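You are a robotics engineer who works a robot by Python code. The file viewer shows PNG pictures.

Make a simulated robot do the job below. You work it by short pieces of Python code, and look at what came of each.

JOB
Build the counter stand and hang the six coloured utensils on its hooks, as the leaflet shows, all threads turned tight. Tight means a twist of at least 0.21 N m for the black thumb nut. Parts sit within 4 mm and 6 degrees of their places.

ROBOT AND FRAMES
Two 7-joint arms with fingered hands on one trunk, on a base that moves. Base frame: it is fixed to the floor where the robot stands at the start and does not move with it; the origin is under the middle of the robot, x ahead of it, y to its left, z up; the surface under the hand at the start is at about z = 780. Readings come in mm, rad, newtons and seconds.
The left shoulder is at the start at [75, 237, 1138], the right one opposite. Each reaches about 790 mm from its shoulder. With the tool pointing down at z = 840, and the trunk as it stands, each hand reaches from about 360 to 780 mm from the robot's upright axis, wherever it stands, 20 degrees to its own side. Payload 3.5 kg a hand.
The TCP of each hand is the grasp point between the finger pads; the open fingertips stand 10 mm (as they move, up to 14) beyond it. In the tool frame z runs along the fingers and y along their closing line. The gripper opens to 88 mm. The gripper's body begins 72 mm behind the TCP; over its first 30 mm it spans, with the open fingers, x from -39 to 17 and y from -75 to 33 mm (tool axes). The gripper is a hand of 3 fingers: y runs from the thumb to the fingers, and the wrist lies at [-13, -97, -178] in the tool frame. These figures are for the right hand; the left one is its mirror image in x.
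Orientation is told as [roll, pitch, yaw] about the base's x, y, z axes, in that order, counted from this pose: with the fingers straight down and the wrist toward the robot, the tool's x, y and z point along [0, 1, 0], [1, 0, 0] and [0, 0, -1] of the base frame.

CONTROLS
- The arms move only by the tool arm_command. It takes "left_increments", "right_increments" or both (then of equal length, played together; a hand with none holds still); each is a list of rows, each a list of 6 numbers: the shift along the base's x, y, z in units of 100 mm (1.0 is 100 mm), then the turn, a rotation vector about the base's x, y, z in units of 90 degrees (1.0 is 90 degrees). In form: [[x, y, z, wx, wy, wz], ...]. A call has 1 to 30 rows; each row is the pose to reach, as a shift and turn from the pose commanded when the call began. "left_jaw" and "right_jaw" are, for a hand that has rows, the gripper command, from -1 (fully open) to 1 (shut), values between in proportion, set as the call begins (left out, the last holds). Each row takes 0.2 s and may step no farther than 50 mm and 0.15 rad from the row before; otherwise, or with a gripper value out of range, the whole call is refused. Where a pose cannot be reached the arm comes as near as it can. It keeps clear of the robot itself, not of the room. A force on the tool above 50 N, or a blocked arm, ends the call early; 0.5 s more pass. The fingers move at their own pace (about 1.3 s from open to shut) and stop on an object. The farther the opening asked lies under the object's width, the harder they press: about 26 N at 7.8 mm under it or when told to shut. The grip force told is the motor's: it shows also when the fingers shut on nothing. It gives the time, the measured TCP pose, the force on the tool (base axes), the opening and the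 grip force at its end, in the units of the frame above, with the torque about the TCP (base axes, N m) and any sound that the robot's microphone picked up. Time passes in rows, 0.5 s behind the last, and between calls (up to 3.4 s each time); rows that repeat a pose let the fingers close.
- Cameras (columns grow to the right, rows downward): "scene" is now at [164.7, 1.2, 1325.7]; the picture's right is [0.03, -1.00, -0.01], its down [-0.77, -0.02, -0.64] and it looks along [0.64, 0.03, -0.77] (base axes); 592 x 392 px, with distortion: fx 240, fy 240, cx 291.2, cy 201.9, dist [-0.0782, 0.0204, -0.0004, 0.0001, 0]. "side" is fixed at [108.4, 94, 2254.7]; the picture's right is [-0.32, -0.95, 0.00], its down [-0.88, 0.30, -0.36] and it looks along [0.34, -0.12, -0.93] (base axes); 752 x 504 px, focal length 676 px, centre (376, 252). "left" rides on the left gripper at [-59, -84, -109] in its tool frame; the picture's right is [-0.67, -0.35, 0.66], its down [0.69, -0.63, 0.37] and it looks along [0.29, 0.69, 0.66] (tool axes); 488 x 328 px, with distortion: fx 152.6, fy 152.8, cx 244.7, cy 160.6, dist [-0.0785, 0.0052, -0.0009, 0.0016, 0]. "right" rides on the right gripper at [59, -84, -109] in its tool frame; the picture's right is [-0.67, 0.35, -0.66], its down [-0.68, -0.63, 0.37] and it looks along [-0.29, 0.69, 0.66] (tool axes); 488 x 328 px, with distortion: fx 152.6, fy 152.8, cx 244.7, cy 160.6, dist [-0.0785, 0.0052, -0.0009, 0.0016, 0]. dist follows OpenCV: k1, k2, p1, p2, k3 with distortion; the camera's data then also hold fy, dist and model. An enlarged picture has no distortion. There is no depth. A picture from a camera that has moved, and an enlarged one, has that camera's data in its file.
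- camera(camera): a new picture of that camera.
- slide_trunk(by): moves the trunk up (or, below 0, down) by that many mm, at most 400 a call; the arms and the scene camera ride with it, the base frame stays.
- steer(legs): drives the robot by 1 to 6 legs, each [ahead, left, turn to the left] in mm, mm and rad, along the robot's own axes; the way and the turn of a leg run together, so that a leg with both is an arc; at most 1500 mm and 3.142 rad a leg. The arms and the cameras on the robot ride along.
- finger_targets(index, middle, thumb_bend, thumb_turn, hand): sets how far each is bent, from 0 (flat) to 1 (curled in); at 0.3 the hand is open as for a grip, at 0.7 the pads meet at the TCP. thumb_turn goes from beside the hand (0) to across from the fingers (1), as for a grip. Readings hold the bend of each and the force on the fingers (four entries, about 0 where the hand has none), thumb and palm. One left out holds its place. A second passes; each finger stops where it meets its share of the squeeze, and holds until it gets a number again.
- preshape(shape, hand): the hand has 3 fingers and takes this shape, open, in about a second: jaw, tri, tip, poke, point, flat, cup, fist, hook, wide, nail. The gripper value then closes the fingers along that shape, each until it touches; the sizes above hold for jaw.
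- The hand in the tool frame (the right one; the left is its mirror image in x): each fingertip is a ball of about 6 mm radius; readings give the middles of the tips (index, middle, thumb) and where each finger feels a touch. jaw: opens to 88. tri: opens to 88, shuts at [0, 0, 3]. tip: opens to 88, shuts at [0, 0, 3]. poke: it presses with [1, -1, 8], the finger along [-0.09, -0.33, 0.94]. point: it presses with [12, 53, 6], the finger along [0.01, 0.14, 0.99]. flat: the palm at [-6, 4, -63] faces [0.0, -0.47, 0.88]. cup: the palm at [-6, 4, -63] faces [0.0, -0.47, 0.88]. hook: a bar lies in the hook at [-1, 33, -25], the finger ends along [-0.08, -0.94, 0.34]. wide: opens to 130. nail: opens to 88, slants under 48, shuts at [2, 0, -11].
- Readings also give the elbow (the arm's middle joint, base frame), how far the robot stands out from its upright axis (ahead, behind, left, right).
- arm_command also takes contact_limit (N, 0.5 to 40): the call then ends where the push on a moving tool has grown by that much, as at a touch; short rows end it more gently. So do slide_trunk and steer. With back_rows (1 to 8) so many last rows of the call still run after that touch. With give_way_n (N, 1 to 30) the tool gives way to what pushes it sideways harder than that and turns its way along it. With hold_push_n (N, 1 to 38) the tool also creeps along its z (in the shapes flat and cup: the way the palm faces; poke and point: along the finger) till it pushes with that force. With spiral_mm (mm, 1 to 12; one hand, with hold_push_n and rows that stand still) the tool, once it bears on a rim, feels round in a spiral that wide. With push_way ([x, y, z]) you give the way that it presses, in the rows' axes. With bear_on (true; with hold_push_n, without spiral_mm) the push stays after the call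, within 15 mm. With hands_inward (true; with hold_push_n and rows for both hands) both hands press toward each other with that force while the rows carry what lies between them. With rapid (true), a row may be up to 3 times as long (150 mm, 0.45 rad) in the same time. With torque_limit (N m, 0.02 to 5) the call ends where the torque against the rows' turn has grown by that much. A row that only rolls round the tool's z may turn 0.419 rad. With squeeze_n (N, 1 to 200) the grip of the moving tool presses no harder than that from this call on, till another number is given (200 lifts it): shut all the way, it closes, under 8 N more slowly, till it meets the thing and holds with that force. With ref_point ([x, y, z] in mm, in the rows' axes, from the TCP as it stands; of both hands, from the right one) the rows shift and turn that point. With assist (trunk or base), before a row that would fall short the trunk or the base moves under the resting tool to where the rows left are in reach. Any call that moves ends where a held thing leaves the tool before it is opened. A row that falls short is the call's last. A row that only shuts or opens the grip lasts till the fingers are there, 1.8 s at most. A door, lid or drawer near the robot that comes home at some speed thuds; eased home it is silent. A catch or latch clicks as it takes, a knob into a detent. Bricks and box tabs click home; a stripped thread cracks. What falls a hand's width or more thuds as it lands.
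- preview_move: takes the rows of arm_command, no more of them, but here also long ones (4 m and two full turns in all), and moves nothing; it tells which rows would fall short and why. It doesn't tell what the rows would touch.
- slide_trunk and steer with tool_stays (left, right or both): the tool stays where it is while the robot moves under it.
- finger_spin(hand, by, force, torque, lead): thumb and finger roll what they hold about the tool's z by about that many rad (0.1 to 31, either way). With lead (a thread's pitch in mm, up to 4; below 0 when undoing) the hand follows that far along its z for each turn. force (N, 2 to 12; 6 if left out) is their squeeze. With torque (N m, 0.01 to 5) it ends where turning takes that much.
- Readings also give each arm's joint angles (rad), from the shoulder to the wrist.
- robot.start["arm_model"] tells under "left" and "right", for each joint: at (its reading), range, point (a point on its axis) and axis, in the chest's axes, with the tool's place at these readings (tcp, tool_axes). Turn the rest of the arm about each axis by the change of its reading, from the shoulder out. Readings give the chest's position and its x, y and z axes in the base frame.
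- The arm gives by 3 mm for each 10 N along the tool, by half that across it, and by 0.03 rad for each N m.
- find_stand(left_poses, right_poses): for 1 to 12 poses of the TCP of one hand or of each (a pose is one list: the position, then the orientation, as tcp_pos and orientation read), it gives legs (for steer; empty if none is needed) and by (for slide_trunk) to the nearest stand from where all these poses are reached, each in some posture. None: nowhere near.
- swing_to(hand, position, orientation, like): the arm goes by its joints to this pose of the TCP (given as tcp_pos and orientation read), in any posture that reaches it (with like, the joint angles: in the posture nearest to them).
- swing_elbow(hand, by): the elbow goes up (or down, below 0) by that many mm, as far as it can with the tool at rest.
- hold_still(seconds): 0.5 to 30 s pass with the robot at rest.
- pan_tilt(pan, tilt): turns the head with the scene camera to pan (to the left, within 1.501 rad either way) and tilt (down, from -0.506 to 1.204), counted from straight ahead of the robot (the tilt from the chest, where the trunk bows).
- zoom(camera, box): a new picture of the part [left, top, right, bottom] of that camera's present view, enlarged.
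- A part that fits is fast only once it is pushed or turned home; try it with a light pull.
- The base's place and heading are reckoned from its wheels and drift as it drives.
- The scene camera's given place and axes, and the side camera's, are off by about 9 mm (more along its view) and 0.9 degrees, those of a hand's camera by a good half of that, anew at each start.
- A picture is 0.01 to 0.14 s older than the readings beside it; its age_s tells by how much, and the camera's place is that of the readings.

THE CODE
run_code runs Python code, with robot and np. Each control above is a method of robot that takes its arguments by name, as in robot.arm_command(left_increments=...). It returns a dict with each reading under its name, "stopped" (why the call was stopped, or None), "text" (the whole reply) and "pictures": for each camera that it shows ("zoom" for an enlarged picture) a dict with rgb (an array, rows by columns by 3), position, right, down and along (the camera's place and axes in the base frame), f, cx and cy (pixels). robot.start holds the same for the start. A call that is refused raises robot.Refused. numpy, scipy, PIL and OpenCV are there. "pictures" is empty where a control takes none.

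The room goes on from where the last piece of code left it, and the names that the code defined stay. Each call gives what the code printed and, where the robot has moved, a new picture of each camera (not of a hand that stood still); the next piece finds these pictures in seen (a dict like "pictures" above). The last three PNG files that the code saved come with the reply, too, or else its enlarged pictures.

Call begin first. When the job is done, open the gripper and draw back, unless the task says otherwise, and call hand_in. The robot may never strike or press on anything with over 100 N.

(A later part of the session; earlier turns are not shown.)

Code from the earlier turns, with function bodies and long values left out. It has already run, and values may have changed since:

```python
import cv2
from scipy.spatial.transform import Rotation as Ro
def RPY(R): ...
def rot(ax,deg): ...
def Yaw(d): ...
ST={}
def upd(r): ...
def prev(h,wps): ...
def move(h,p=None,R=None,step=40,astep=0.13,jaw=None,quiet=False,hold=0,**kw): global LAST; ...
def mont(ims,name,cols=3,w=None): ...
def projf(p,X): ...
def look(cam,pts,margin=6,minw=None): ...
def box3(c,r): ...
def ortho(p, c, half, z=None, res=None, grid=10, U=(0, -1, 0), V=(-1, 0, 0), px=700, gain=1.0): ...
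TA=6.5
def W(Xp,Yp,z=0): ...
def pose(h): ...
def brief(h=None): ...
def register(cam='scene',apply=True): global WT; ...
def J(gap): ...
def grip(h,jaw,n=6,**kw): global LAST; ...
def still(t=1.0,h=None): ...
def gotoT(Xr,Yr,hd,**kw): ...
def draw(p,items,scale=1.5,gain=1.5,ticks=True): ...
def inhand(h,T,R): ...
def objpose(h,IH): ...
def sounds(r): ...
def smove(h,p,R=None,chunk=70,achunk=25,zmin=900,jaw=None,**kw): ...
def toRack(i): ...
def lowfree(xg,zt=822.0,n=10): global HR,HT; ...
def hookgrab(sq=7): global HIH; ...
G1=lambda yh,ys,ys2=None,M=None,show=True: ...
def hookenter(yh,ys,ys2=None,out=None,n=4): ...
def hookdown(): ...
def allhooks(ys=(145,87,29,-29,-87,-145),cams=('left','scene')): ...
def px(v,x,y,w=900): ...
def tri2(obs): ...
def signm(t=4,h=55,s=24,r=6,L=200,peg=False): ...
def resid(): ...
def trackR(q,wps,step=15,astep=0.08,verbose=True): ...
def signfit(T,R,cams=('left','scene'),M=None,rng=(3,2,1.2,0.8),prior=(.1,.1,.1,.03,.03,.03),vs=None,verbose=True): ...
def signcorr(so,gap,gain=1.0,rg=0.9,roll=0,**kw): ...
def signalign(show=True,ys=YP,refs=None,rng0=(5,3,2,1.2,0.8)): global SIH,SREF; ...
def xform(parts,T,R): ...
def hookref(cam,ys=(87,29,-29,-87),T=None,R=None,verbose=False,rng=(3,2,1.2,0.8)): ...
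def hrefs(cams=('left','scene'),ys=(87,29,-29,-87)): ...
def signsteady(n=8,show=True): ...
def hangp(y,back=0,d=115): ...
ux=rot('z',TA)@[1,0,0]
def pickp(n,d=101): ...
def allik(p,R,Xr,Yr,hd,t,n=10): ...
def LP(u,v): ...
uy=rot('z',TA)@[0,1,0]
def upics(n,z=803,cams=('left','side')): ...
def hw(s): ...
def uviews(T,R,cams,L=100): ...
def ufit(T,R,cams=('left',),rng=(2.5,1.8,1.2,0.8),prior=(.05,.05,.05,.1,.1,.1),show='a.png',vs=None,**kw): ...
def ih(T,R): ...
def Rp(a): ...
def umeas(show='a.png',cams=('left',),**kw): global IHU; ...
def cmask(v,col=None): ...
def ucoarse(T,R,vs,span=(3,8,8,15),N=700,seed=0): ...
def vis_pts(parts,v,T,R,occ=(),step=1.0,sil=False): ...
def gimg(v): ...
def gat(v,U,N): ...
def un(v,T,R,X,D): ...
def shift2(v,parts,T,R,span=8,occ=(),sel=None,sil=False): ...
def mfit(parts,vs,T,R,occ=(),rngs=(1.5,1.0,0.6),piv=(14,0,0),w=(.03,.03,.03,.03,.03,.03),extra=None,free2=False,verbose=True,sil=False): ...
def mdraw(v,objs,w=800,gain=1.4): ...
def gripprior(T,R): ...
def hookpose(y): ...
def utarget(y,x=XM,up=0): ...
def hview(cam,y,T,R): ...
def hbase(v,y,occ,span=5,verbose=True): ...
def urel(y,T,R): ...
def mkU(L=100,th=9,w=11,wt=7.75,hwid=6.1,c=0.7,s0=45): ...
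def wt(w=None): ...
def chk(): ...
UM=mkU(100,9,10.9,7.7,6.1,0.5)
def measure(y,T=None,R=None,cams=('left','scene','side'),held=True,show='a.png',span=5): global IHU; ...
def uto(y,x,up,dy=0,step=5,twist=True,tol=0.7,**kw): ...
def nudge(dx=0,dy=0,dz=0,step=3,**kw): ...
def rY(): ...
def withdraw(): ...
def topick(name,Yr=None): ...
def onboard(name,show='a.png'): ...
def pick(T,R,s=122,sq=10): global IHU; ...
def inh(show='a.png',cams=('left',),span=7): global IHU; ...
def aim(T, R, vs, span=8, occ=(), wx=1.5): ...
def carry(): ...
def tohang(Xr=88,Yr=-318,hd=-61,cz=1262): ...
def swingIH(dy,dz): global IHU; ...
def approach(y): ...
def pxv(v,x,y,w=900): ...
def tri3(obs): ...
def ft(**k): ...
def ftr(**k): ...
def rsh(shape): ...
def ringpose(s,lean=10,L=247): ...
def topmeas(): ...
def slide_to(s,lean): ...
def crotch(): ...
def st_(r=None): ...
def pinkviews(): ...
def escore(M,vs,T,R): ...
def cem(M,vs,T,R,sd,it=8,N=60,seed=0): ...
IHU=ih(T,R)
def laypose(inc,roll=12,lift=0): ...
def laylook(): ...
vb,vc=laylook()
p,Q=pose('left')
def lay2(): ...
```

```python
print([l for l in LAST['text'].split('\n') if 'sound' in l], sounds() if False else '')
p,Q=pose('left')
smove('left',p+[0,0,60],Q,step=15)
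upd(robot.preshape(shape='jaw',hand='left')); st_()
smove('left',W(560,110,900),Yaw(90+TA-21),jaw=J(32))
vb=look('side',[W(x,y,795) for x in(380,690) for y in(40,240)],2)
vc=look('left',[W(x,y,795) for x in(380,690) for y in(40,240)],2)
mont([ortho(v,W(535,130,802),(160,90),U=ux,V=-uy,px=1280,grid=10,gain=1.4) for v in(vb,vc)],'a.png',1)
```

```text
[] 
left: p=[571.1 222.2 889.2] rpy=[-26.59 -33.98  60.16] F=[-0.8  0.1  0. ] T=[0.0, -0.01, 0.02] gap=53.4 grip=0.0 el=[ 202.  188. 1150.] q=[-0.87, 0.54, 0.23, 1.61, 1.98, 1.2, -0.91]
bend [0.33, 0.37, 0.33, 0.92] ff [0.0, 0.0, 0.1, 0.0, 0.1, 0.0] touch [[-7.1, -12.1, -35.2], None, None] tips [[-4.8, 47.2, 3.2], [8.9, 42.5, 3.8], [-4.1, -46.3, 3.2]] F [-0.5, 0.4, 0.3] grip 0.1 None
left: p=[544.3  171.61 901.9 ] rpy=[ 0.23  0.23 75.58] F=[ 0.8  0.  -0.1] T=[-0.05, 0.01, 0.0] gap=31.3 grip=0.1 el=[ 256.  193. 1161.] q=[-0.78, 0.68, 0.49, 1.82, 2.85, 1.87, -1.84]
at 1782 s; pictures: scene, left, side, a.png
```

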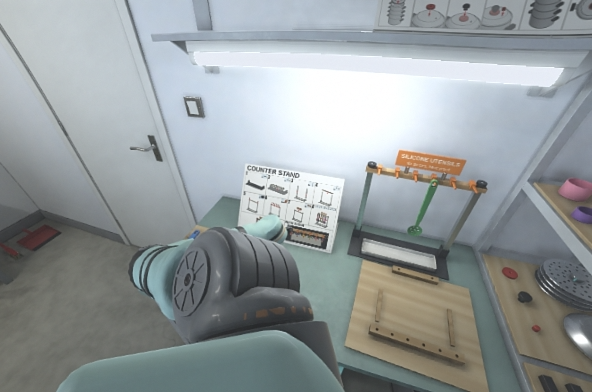

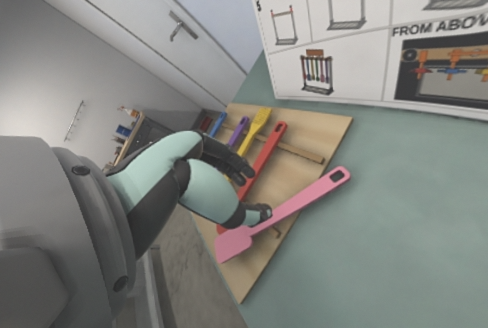

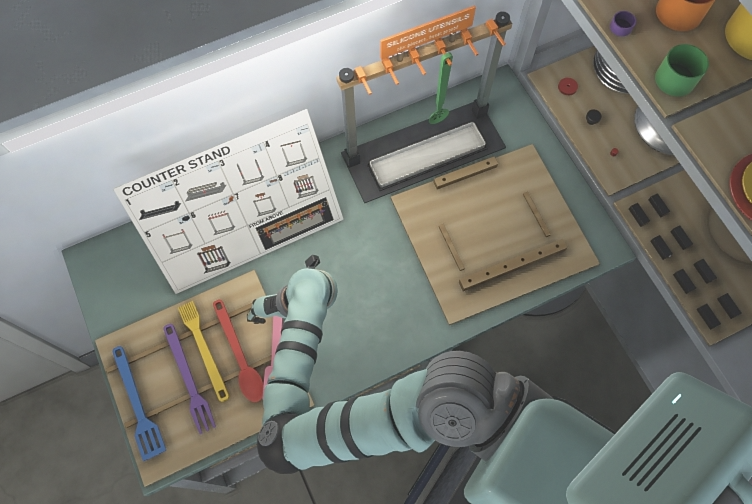

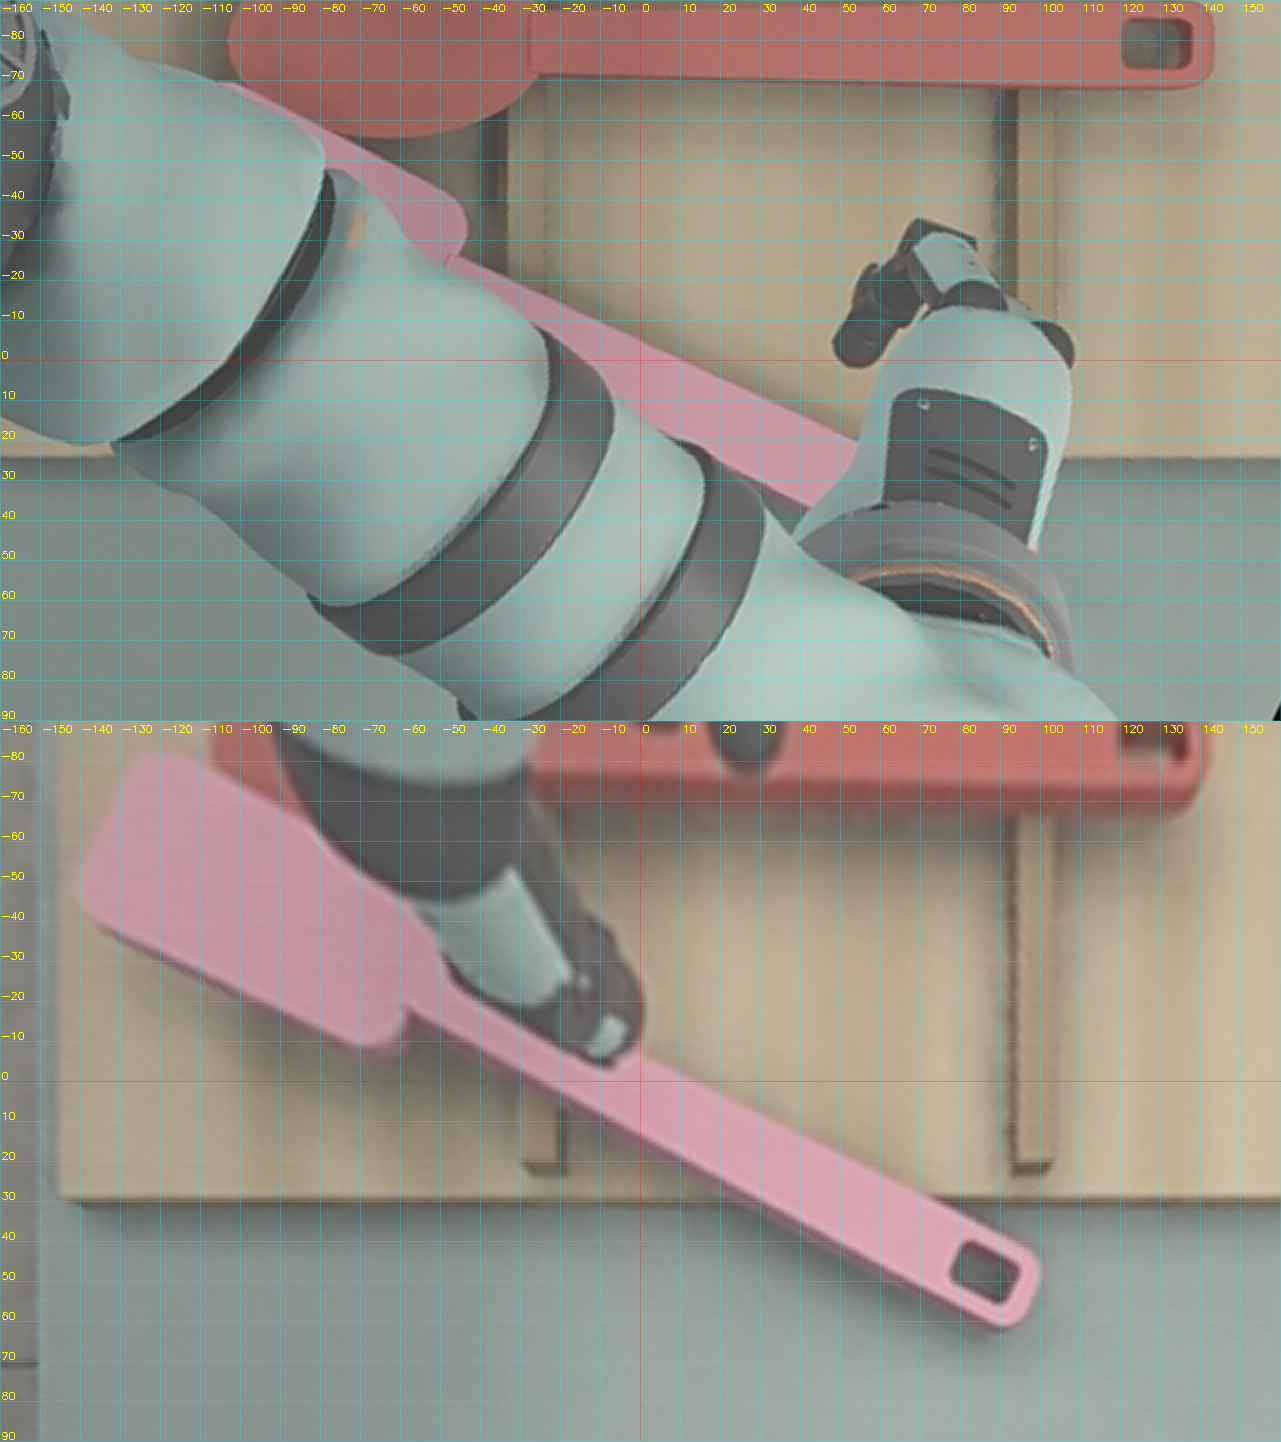

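```python
smove('left',W(600,-50,960),Rp(60))
gotoT(30,-290,-60); register()
smove('left',W(590,-40,930),Rp(75))
vb=look('side',[W(x,y,795) for x in(380,650) for y in(60,220)],2)
vc=look('left',[W(x,y,795) for x in(380,650) for y in(60,220)],2)
mont([ortho(v,W(515,135,802),(140,85),U=ux,V=-uy,px=1260,grid=10,gain=1.4) for v in(vb,vc)],'a.png',1)
```

```text
left: p=[601.27  15.95 958.8 ] rpy=[-30.08  -0.17  96.03] F=[ 0.3  0.  -0.2] T=[0.01, -0.03, -0.01] gap=31.3 grip=0.1 el=[ 313.  113. 1095.] q=[-0.41, 0.63, 0.28, 2.01, 2.06, 2.51, -1.61]
robot [  59.81 -278.76  -53.28] None [268.0, 259.0, 620.0, 467.0]
 table frame [  27.87 -283.73] -59.781785203935414
register n 75 WT [ 5.47 -5.55 -8.67] nuis [-0.   -0.07 -0.44 -0.68 -0.73  1.23] res 0.03
left: p=[591.86  25.57 930.7 ] rpy=[-15.18   0.06  96.33] F=[0.7 0.2 0.1] T=[0.01, -0.03, -0.02] gap=31.3 grip=0.0 el=[ 299.   68. 1108.] q=[-0.59, 0.54, 0.5, 1.98, 2.36, 2.33, -1.75]
at 1789 s; pictures: scene, right, left, side, a.png
```

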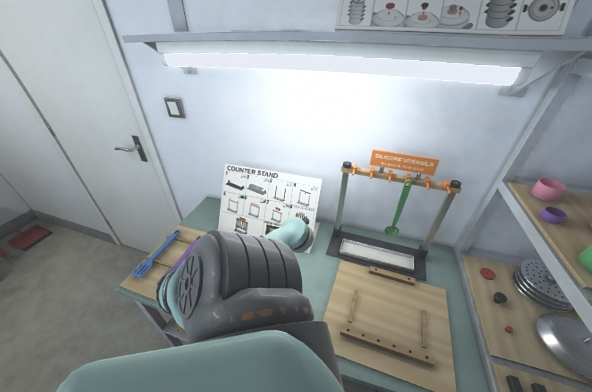

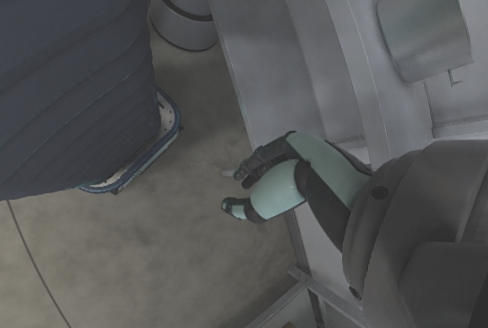

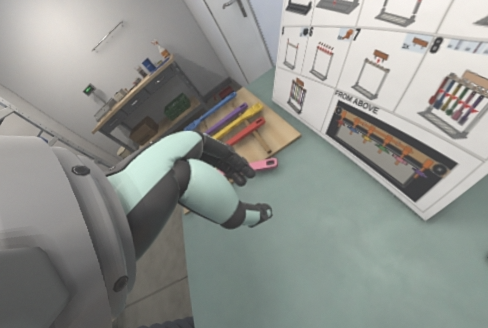

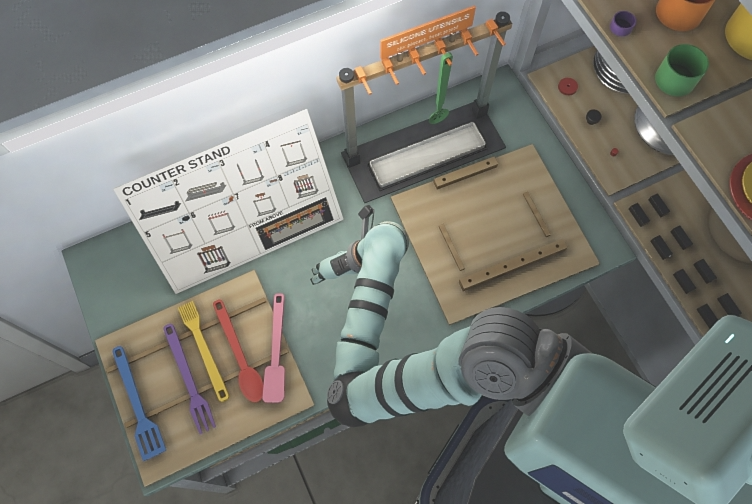

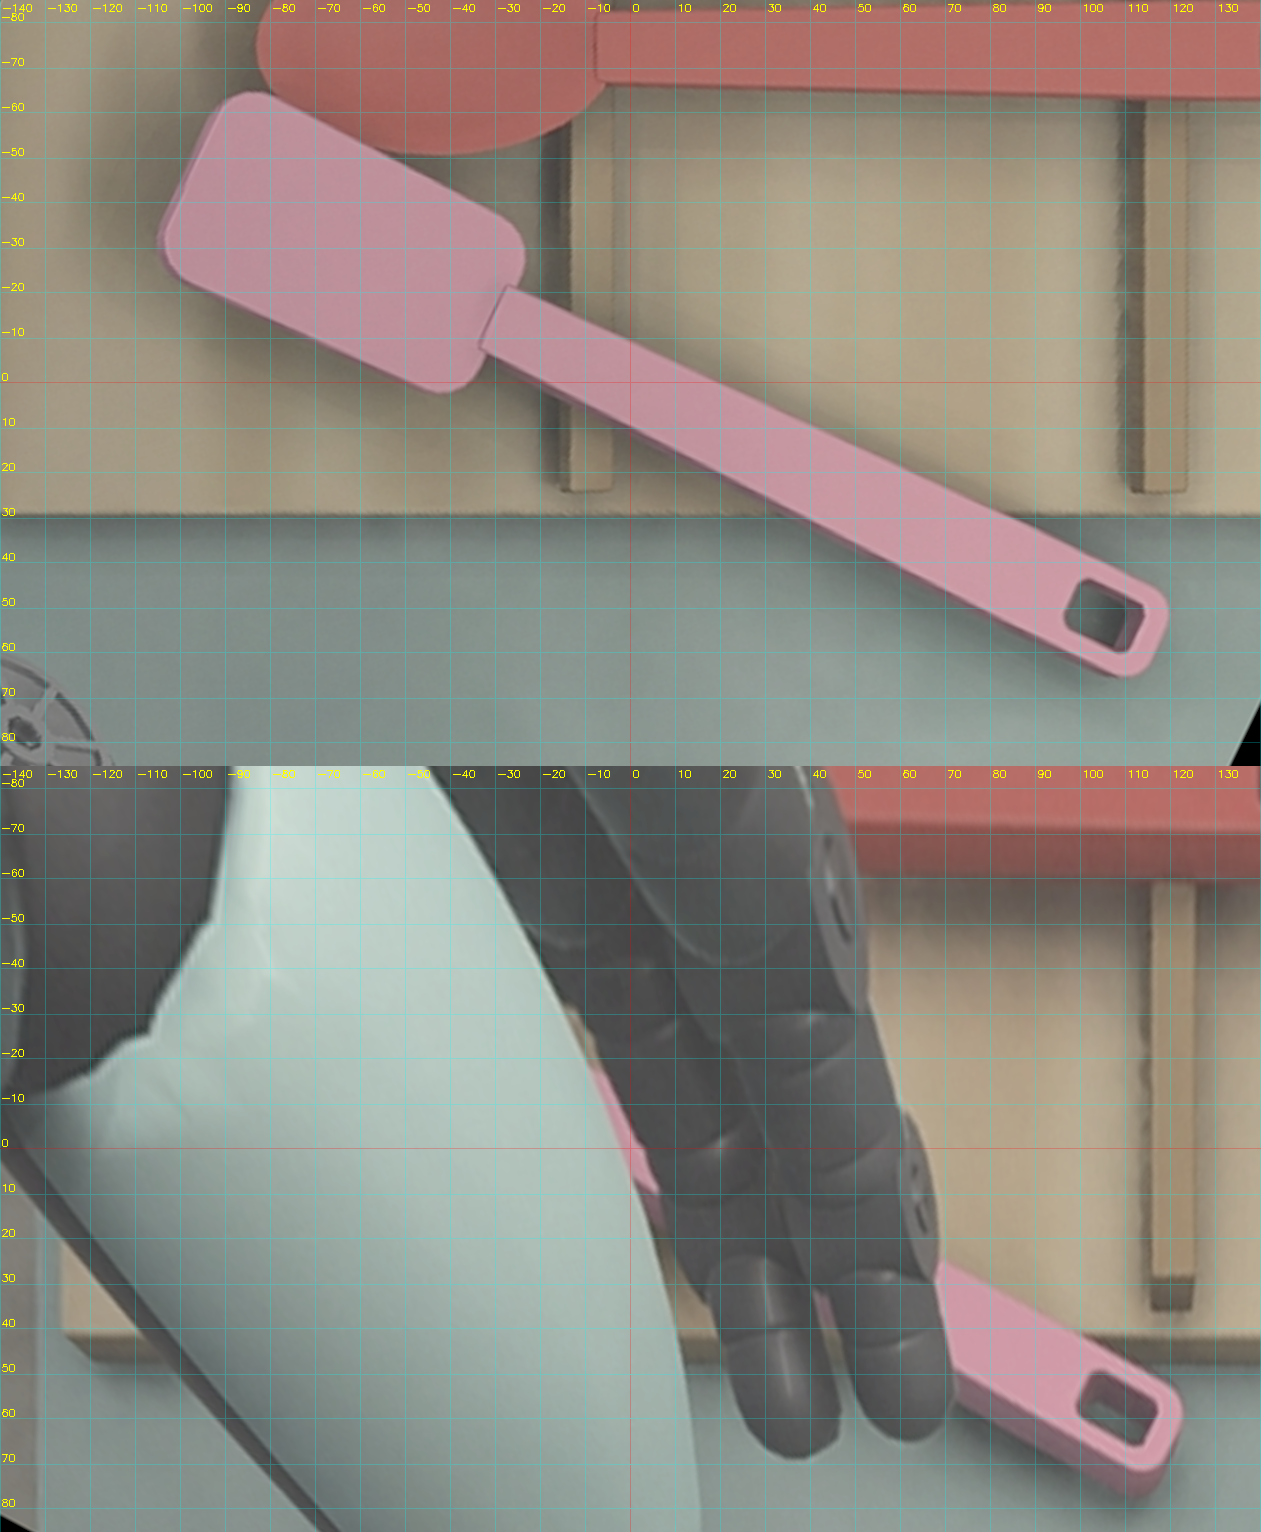

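```python
vside=look('side',[W(x,y,795) for x in(480,640) for y in(60,160)],2)
Rg=Yaw(90+TA-26)@rot('y',5); Tg=W(515+115,135-58,789)
print(Rg[:,0],Tg+Rg@[140,0,0])
hp=Tg+Rg@[114,0,0]+[0,0,45]
print(prev('left',[(hp+[0,0,30],Rg),(hp-[0,0,45],Rg)]).split('\n')[0])
smove('left',hp+[0,0,40],Rg); smove('left',hp,Rg,step=15)
UM150=mkU(150,9,10.9,7.7,6.1,0.5)
vl=uviews(Tg,Rg,('left',),100)[0]
T,R=cem(UM,[vl,vside],Tg,Rg,[2.5,2.5,3,2,2,1.5],it=9,N=80)
T,R=mfit(UM,[vl,vside],T,R,rngs=(2,1.4,1,0.7),w=(.03,.03,.03,.3,.1,.1)); print(T,np.degrees(RPY(R)),T+R@[114,0,0],T+R@[133,0,4.5])
mont([mdraw(v,[(UM,T,R,(255,255,0))]) for v in(vl,vside)],'a.png',2)
```

```text
[-0.94  0.33  0.09] [485.77 194.38 801.2 ]
every row is in reach
left: p=[509.06 186.99 882.2 ] rpy=[ 5.16 -0.17 70.44] F=[ 0.6  0.  -0.2] T=[0.0, 0.01, 0.0] gap=31.3 grip=0.0 el=[ 199.   62. 1109.] q=[-0.75, 0.25, 0.88, 1.76, 2.76, 1.61, -2.37]
left: p=[512.47 187.56 846.8 ] rpy=[ 5.21  0.06 70.49] F=[1.  0.1 0.2] T=[0.02, -0.03, 0.04] gap=31.3 grip=0.1 el=[ 207.   49. 1090.] q=[-0.69, 0.24, 0.87, 1.64, 2.75, 1.5, -2.32]
 cem [ 1.36  2.44 -2.65  0.81 -0.18 -0.45] 7.3235198309599445
 mfit ['355/567 0.17', '332/566 0.20'] 
[618.97 150.45 785.5 ] [ 5.75  0.05 71.35] [511.5  186.74 796.93] [493.17 192.92 794.36]
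at 1792 s; pictures: scene, left, side, a.png
```

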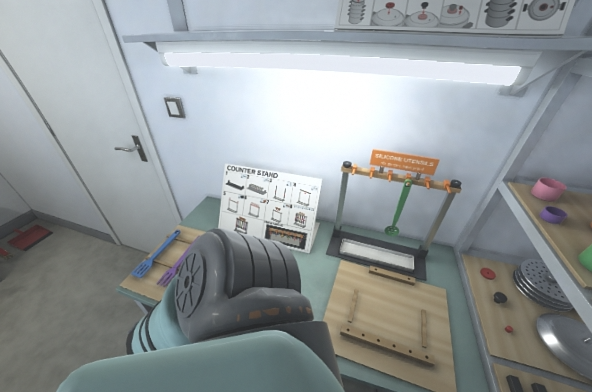

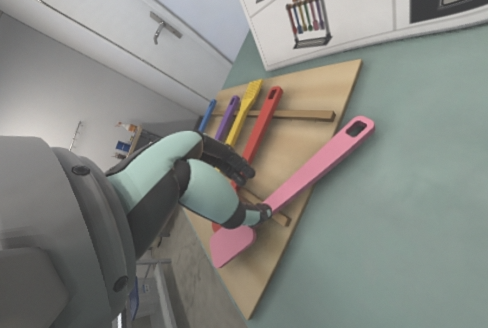

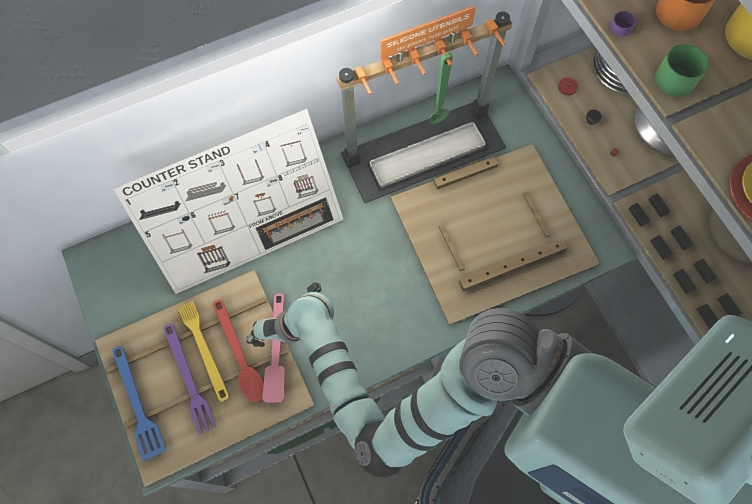

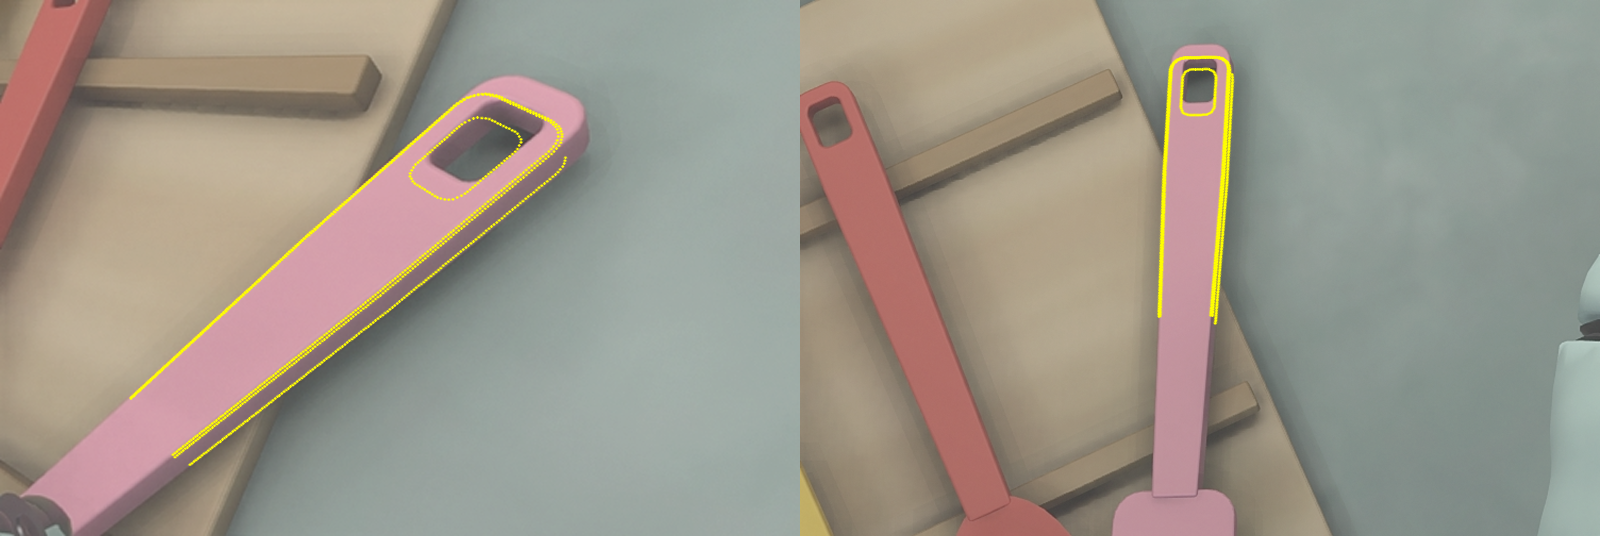

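```python
T,R=mfit(UM,[vl,vside],T-R[:,0]*5,R,rngs=(1.5,1,0.7),w=(.03,.03,.03,.3,.1,.1)); print(T,np.degrees(RPY(R)),T+R@[119,0,0],T+R@[138,0,4.5])
mont([mdraw(v,[(UM,T,R,(255,255,0))]) for v in(vl,vside)],'b.png',2)
TB_,RB_=T.copy(),R.copy()
def descend(T,R,s,dz=3.0):
    gp=T+R@[s,0,-dz]
    move('left',gp-R[:,2]*20,R,jaw=J(30),step=12,quiet=True)
    r=move('left',gp-R[:,2]*3,R,step=4,contact_limit=3,quiet=True)
    if r['stopped']: brief('left'); return False
    for k in range(6):
        e=R.T@(pose('left')[0]-gp)
        if abs(e[2])<0.45 and abs(e[1])<1.2 and abs(e[0])<2: break
        r=move('left',gp,R,step=2,quiet=True)
    print('error in tool axes',R.T@(pose('left')[0]-gp),ST['left_finger forces'],ST['left_fingertips'],ST['left_joint angles'])
    return max(ST['left_finger forces'])<0.5
descend(TB_,RB_,119)
p,Q=pose('left'); v=look('left',[p+Q@[x,y,z] for x in(-130,30) for y in(-30,30) for z in(-10,15)],2)
mont([mdraw(v,[(UM150,TB_,RB_,(255,255,0))],w=1200)],'a.png',1)
```

```text
mfit ['357/567 0.21', '375/566 0.20'] 
[623.52 148.95 784.91] [ 5.98 -0.4  71.38] [511.33 186.65 797.31] [492.99 192.85 794.82]
error in tool axes [ 0.23 -0.23 -0.28] [0.0, 0.0, 0.1, 0.0, 1.0, 0.1] [[-5.0, 21.0, 2.3], [9.0, 21.8, 3.1], [-0.9, -21.0, 3.0]] [-0.606, 0.225, 0.862, 1.475, 2.716, 1.36, -2.243]
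at 1797 s; pictures: scene, left, side, b.png, a.png
```

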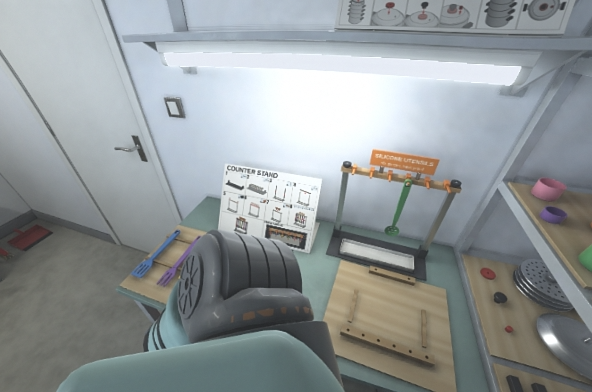

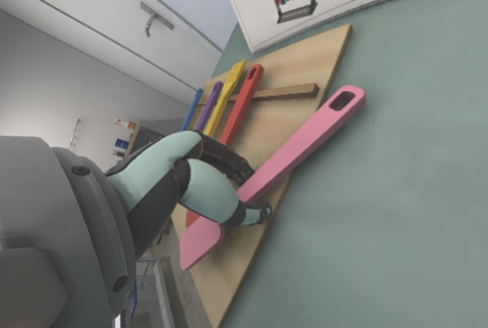

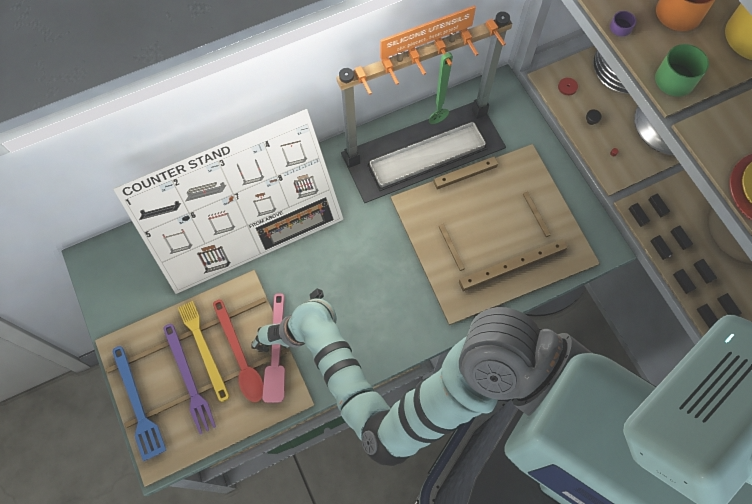

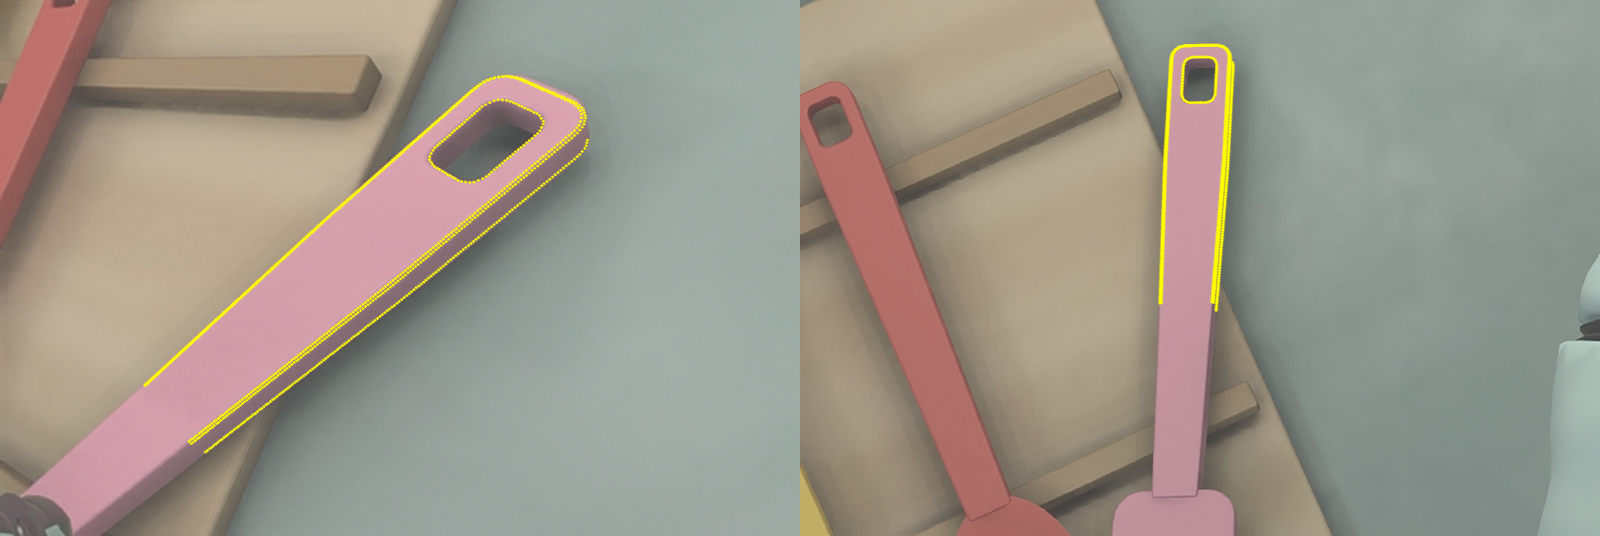

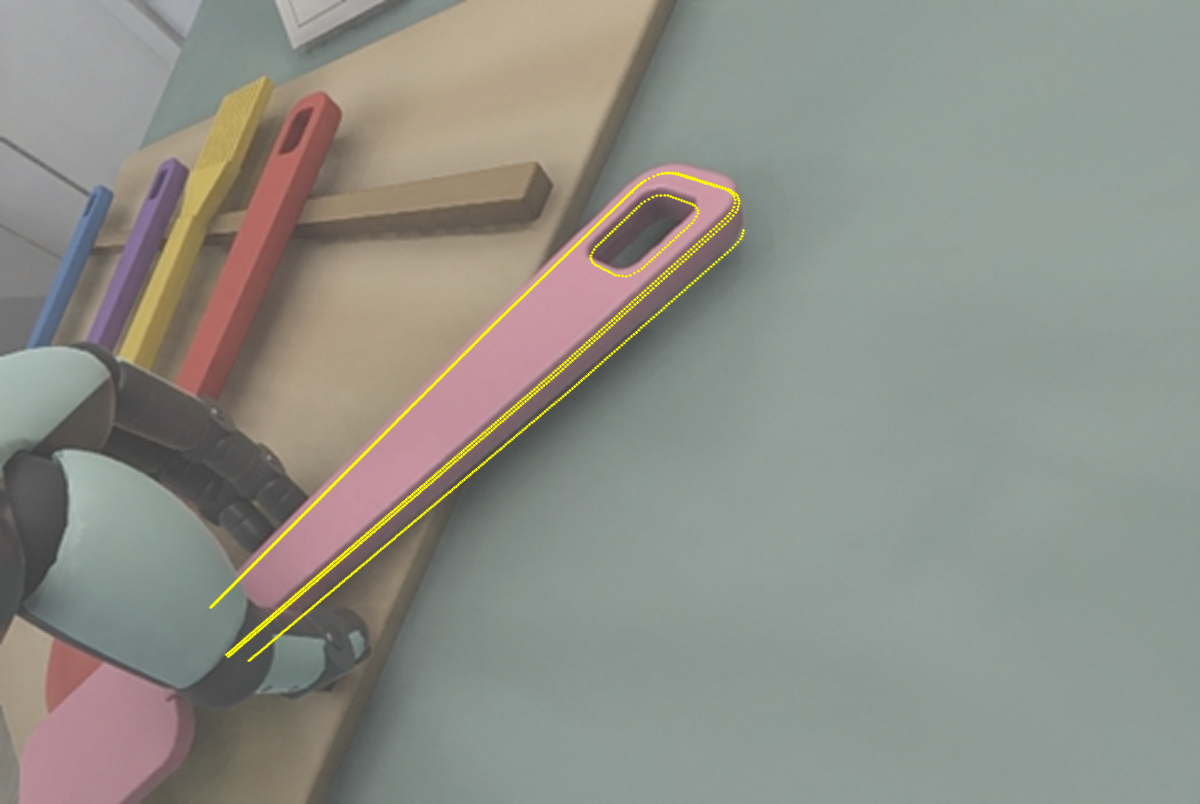

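```python
print(ST['left_touch'])
TB_=TB_+[0,0,1.4]
gp=TB_+RB_@[116,0,-3.0]
for k in range(5):
    e=RB_.T@(pose('left')[0]-gp)
    if abs(e[2])<0.45 and abs(e[1])<1.2 and abs(e[0])<1.2: break
    move('left',gp,RB_,step=2,quiet=True)
print(RB_.T@(pose('left')[0]-gp),ST['left_finger forces'])
def handline(T,R):
    # where the hand camera sees the handle at the grip: offset across its line of sight, told as tool y and z
    v=uviews(T,R,('left',),100)[0]
    Tn,Rn=mfit(UM,[v],T,R,rngs=(2.2,1.5,1,0.7),w=(.03,.03,.03,1,1,.5),extra=lambda Tn,Rn:np.array([(R.T@(Tn+Rn@[118,0,0]-T))[1]/0.3]))
    t,r=inhand('left',Tn,Rn); g=t+r@[-t[0],0,0]; print(' handle at the grip (tool y,z):',g[1:],' end',t); return Tn,Rn,v
T,R,v=handline(TB_,RB_)
mont([mdraw(v,[(UM,T,R,(255,255,0))],w=900)],'a.png',1)
```

```text
[None, None, [6.3, -21.6, 2.7]]
[ 0.78 -0.69 -0.54] [0.1, 0.1, 0.0, 0.0, 0.1, 0.1]
 mfit ['435/566 0.11'] 
 handle at the grip (tool y,z): [0.37 4.55]  end [-115.81   -0.85    3.26]
at 1801 s; pictures: scene, side, a.png
```

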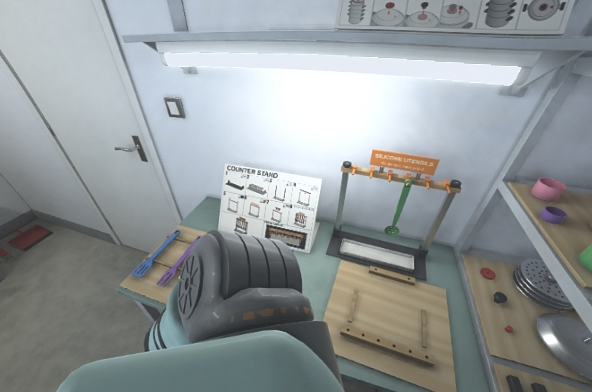

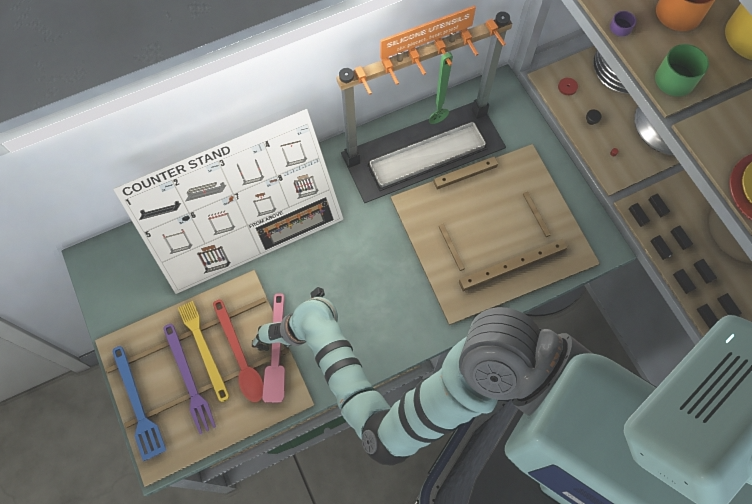

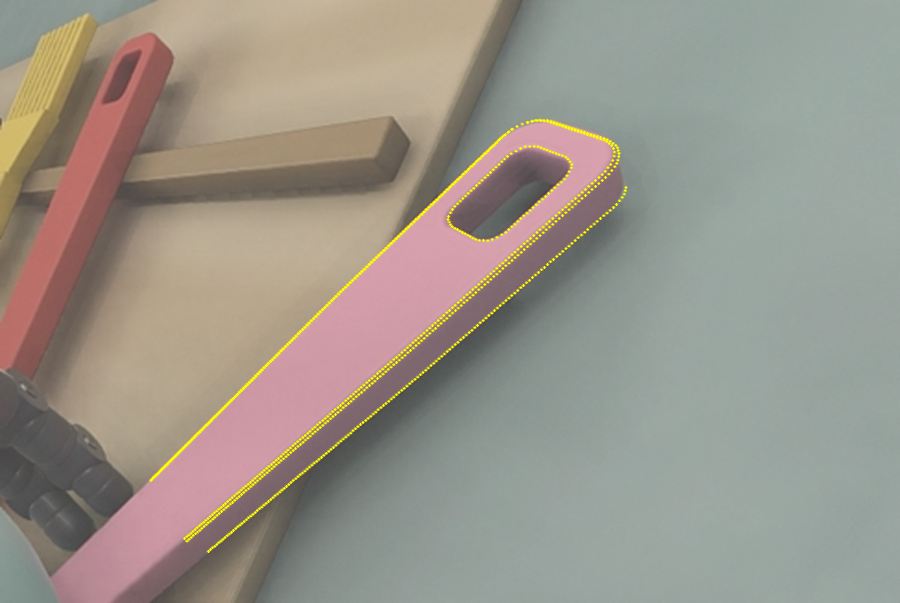

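```python
grip('left',1,n=8,squeeze_n=8)
IHU=inhand('left',T,R)
def tipzoom(name='b.png',cams=('left',)):
    p,Q=pose('left'); T,R=objpose('left',IHU); ims=[]
    for cam in cams:
        v=look(cam,box3(p+Q@[-8,0,2],20),1); im=mdraw(v,[(UM150,T,R,(255,255,0))],w=800,gain=1.8); sc=800/v['rgb'].shape[1]
        for t in ST['left_fingertips']:
            X=p+Q@np.array(t); u=(projf(v,X)[0]+.5)*sc-.5; cv2.circle(im,tuple(np.round(u).astype(int).tolist()),int(6*v['f']*sc/np.linalg.norm(X-v['position'])),(0,255,255),1,cv2.LINE_AA)
        ims.append(im)
    mont(ims,name,2)
p,Q=pose('left'); move('left',p+[0,0,10],Q,step=4,quiet=True); still(0.5,'left'); print(ST['left_fingertips'],ST['left_finger_gap'])
inh(span=9); tipzoom()
```

```text
left: p=[513.85 185.15 801.9 ] rpy=[ 6.02 -0.69 71.47] F=[-0.5 -0.3  0.2] T=[0.01, 0.03, 0.0] gap=12.9 grip=8.2 el=[ 222.   33. 1076.] q=[-0.6, 0.23, 0.86, 1.48, 2.7, 1.37, -2.23]
   tips [[-4.5, 12.1, 3.8], [10.1, 12.9, 2.5], [0.5, -14.3, 1.6]] ff [4.7, 2.4, 0.1, 0.0, 7.2, 0.1] [('left_touch', [[-4.9, 7.9, 2.9], [10.1, 7.7, 3.0], [0.0, -9.7, 3.0]])]
left meanF [0.34, -0.07, -0.21] F [0.6, 0.2, -1.3] T [0.01, -0.01, -0.01] ff [4.6, 2.4, 0.0, 0.1, 7.1, 0.0] touch [[-5.3, 8.5, 2.9], [9.8, 7.9, 3.0], [0.0, -9.9, 3.3]]
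[[-4.5, 12.1, 3.8], [10.1, 12.9, 2.5], [0.5, -14.3, 1.6]] 12.9
 aim [-3.    0.79 -0.61]
 mfit ['441/565 0.10'] 
 in hand: end [-115.95   -4.1    -2.44] rot [ 1.53 -2.75  1.54]  at grip [-0.18 -1.06  3.16]
at 1805 s; pictures: scene, left, side, a.png, b.png
```

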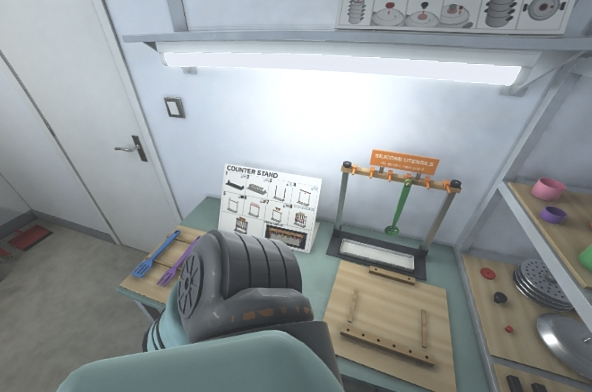

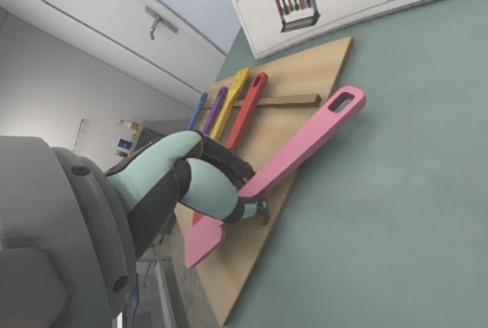

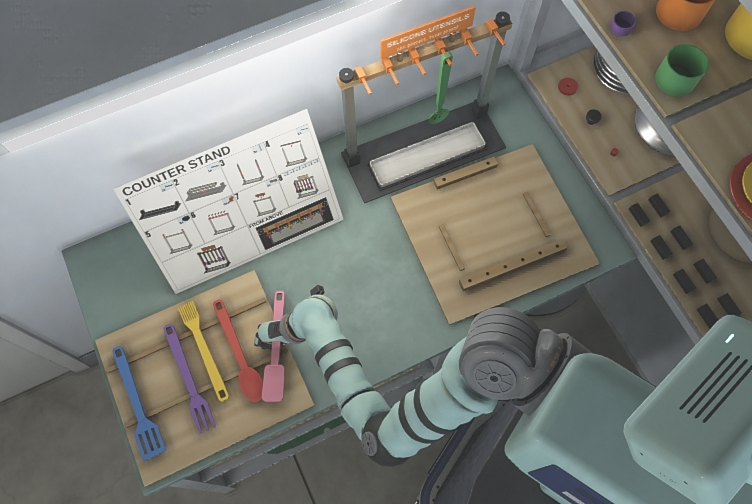

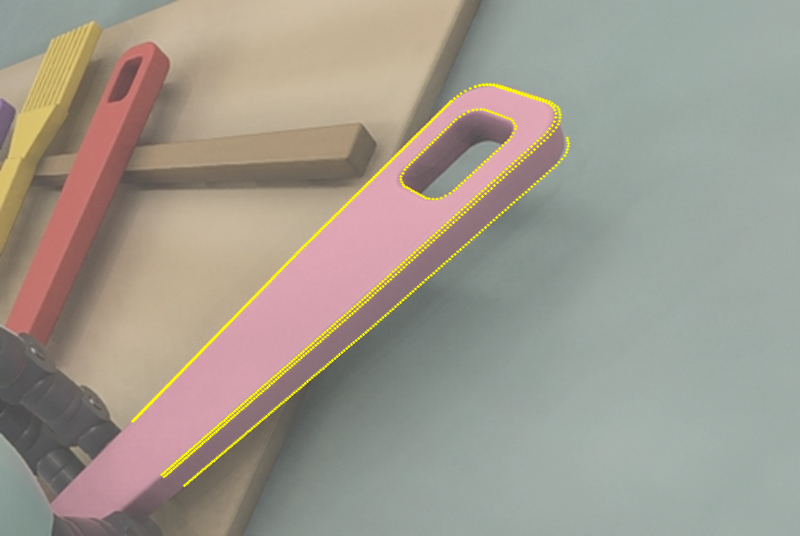

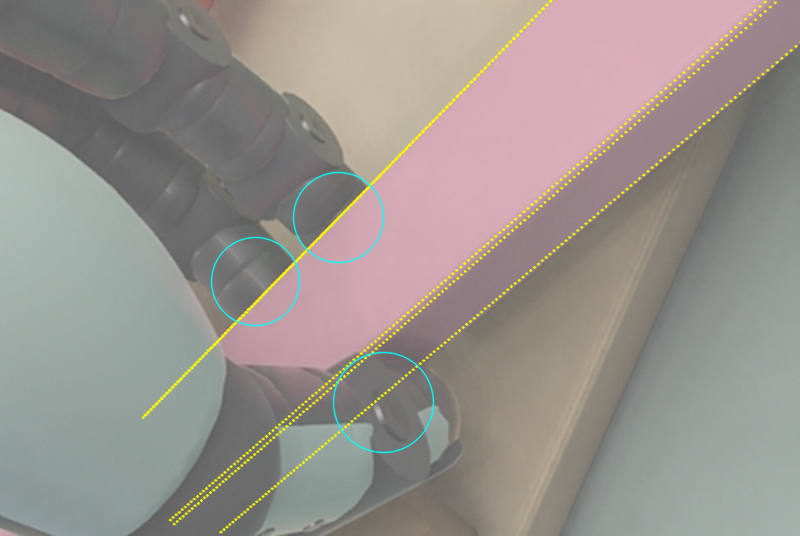

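```python
def seat(show=None):
    T,R=inh(show=show,span=7); t,r=IHU; g=t+r@[-t[0],0,0]; a=Ro.from_matrix(r).as_rotvec(degrees=True)
    print('   gap',ST['left_finger_gap'],'ff',ST['left_finger forces'])
    return g[2]>0.8 and abs(a[1])<8
def carry(first=None):
    p,Q=pose('left'); move('left',np.r_[p[:2],885],Q,step=20,quiet=True); Yr=rY()
    if not seat(): return False
    for w,a in ((first or (580,Yr+335,950),70),((610,Yr+145,1000),40),((650,Yr+40,1040),0)):
        r=smove('left',W(*w),Rp(a),chunk=120,achunk=45,step=30,astep=0.12)
        if r['stopped'] or not seat(): return False
    return True
ok=carry((570,rY()+290,950)); print(ok); inh()
```

```text
aim [-1.5  0.   0. ]
 mfit ['443/565 0.08'] 
 in hand: end [-116.87   -5.04   -3.55] rot [ 1.   -2.8   1.48]  at grip [-0.18 -2.07  2.18]
   gap 13.5 ff [4.8, 2.5, 0.0, 0.1, 7.1, 0.0]
left: p=[566.23  67.79 947.8 ] rpy=[-20.05   0.11  95.87] F=[-0.8  1.1 -0.5] T=[-0.03, -0.03, -0.01] gap=13.5 grip=8.0 el=[ 225.   24. 1072.] q=[-0.58, 0.23, 0.78, 2.1, 2.28, 2.11, -1.93]
 aim [ 1.5  2.4 -1.8]
 mfit ['419/565 0.11'] 
 in hand: end [-114.98   -3.2    -6.05] rot [ 1.76 -3.76  1.14]  at grip [-0.27 -1.03  1.53]
   gap 13.5 ff [4.7, 2.4, 0.0, 0.0, 7.1, 0.0]
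left: p=[ 620.13  -71.38 1001.3 ] rpy=[-49.9   -0.29  95.02] F=[-0.1 -0.8 -1.1] T=[0.01, -0.01, 0.0] gap=14.3 grip=7.9 el=[ 253.  -24. 1044.] q=[-0.41, 0.21, 0.39, 2.21, 1.78, 2.06, -1.48]
 aim [-0.75 -0.39  0.31]
 mfit ['375/565 0.12'] 
 in hand: end [-113.89   -6.87  -10.21] rot [ 2.36 -5.47  2.63]  at grip [-0.64 -1.88  0.74]
   gap 14.3 ff [4.7, 2.6, 0.0, 0.1, 7.2, 0.0]
False
 aim [0. 0. 0.]
 mfit ['373/565 0.12'] 
 in hand: end [-113.74   -7.03  -10.42] rot [ 2.5  -5.61  2.75]  at grip [-0.68 -1.83  0.82]
at 1811 s; pictures: scene, left, side, a.png
```

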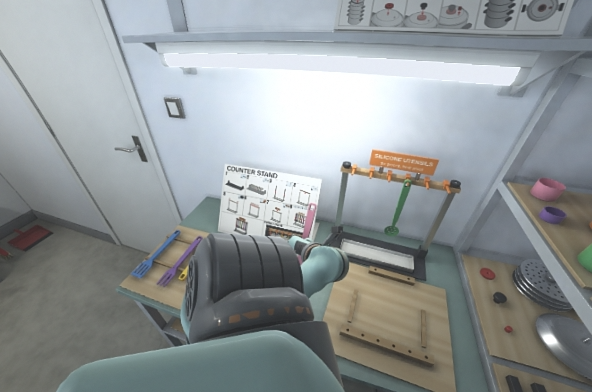

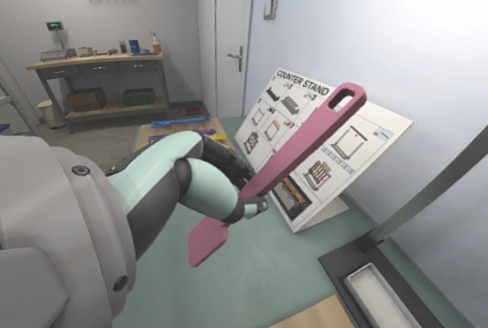

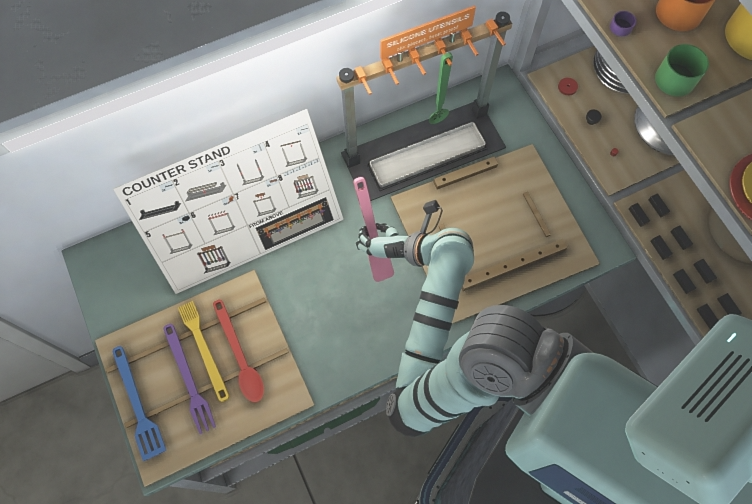

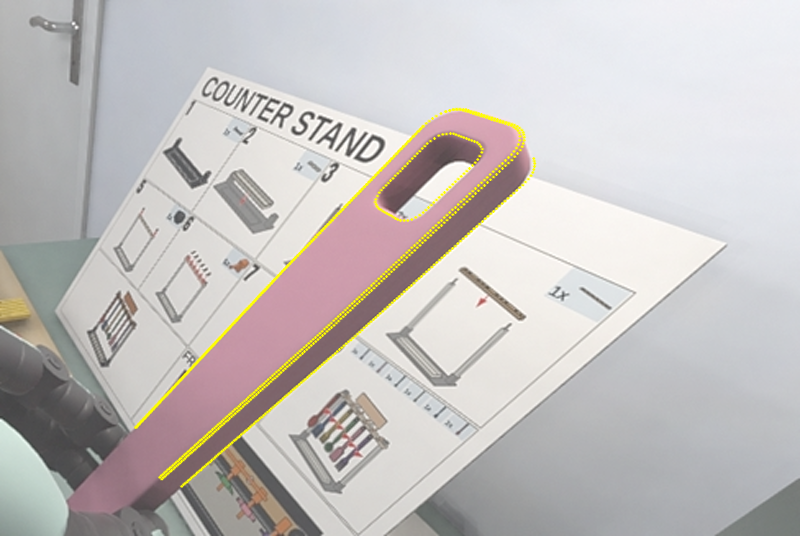

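```python
smove('left',W(650,rY()+40,1030),Rp(4),chunk=120,achunk=45,step=30,astep=0.12)
inh(cams=('left','scene','side'),span=5); print(ST['left_fingertips'],ST['left_touch'])
tipzoom(cams=('left','scene','side'))
```

```text
left: p=[ 676.56 -171.67 1030.9 ] rpy=[-85.89   0.06  94.33] F=[-0.4  0.  -1.1] T=[0.0, -0.01, 0.02] gap=14.2 grip=7.6 el=[ 307.  -77. 1030.] q=[-0.19, 0.25, 0.13, 1.85, 1.3, 1.89, -0.76]
 aim [-1.5   2.66  1.71]
 mfit ['407/565 0.09', '294/587 0.25', '439/601 0.14'] ('shifts', array([-0.1 ,  0.31, -0.12,  0.52, -0.72,  1.77]))
 in hand: end [-116.08   -4.29   -8.29] rot [ 2.26 -3.61  1.38]  at grip [-0.26 -1.64 -0.93]
[[-4.8, 11.5, 4.2], [9.1, 11.8, 2.8], [-0.1, -14.6, 2.2]] [[-4.9, 7.8, 3.5], [8.9, 8.1, 3.2], [-0.4, -9.8, 2.5]]
at 1813 s; pictures: scene, left, side, a.png, b.png
```

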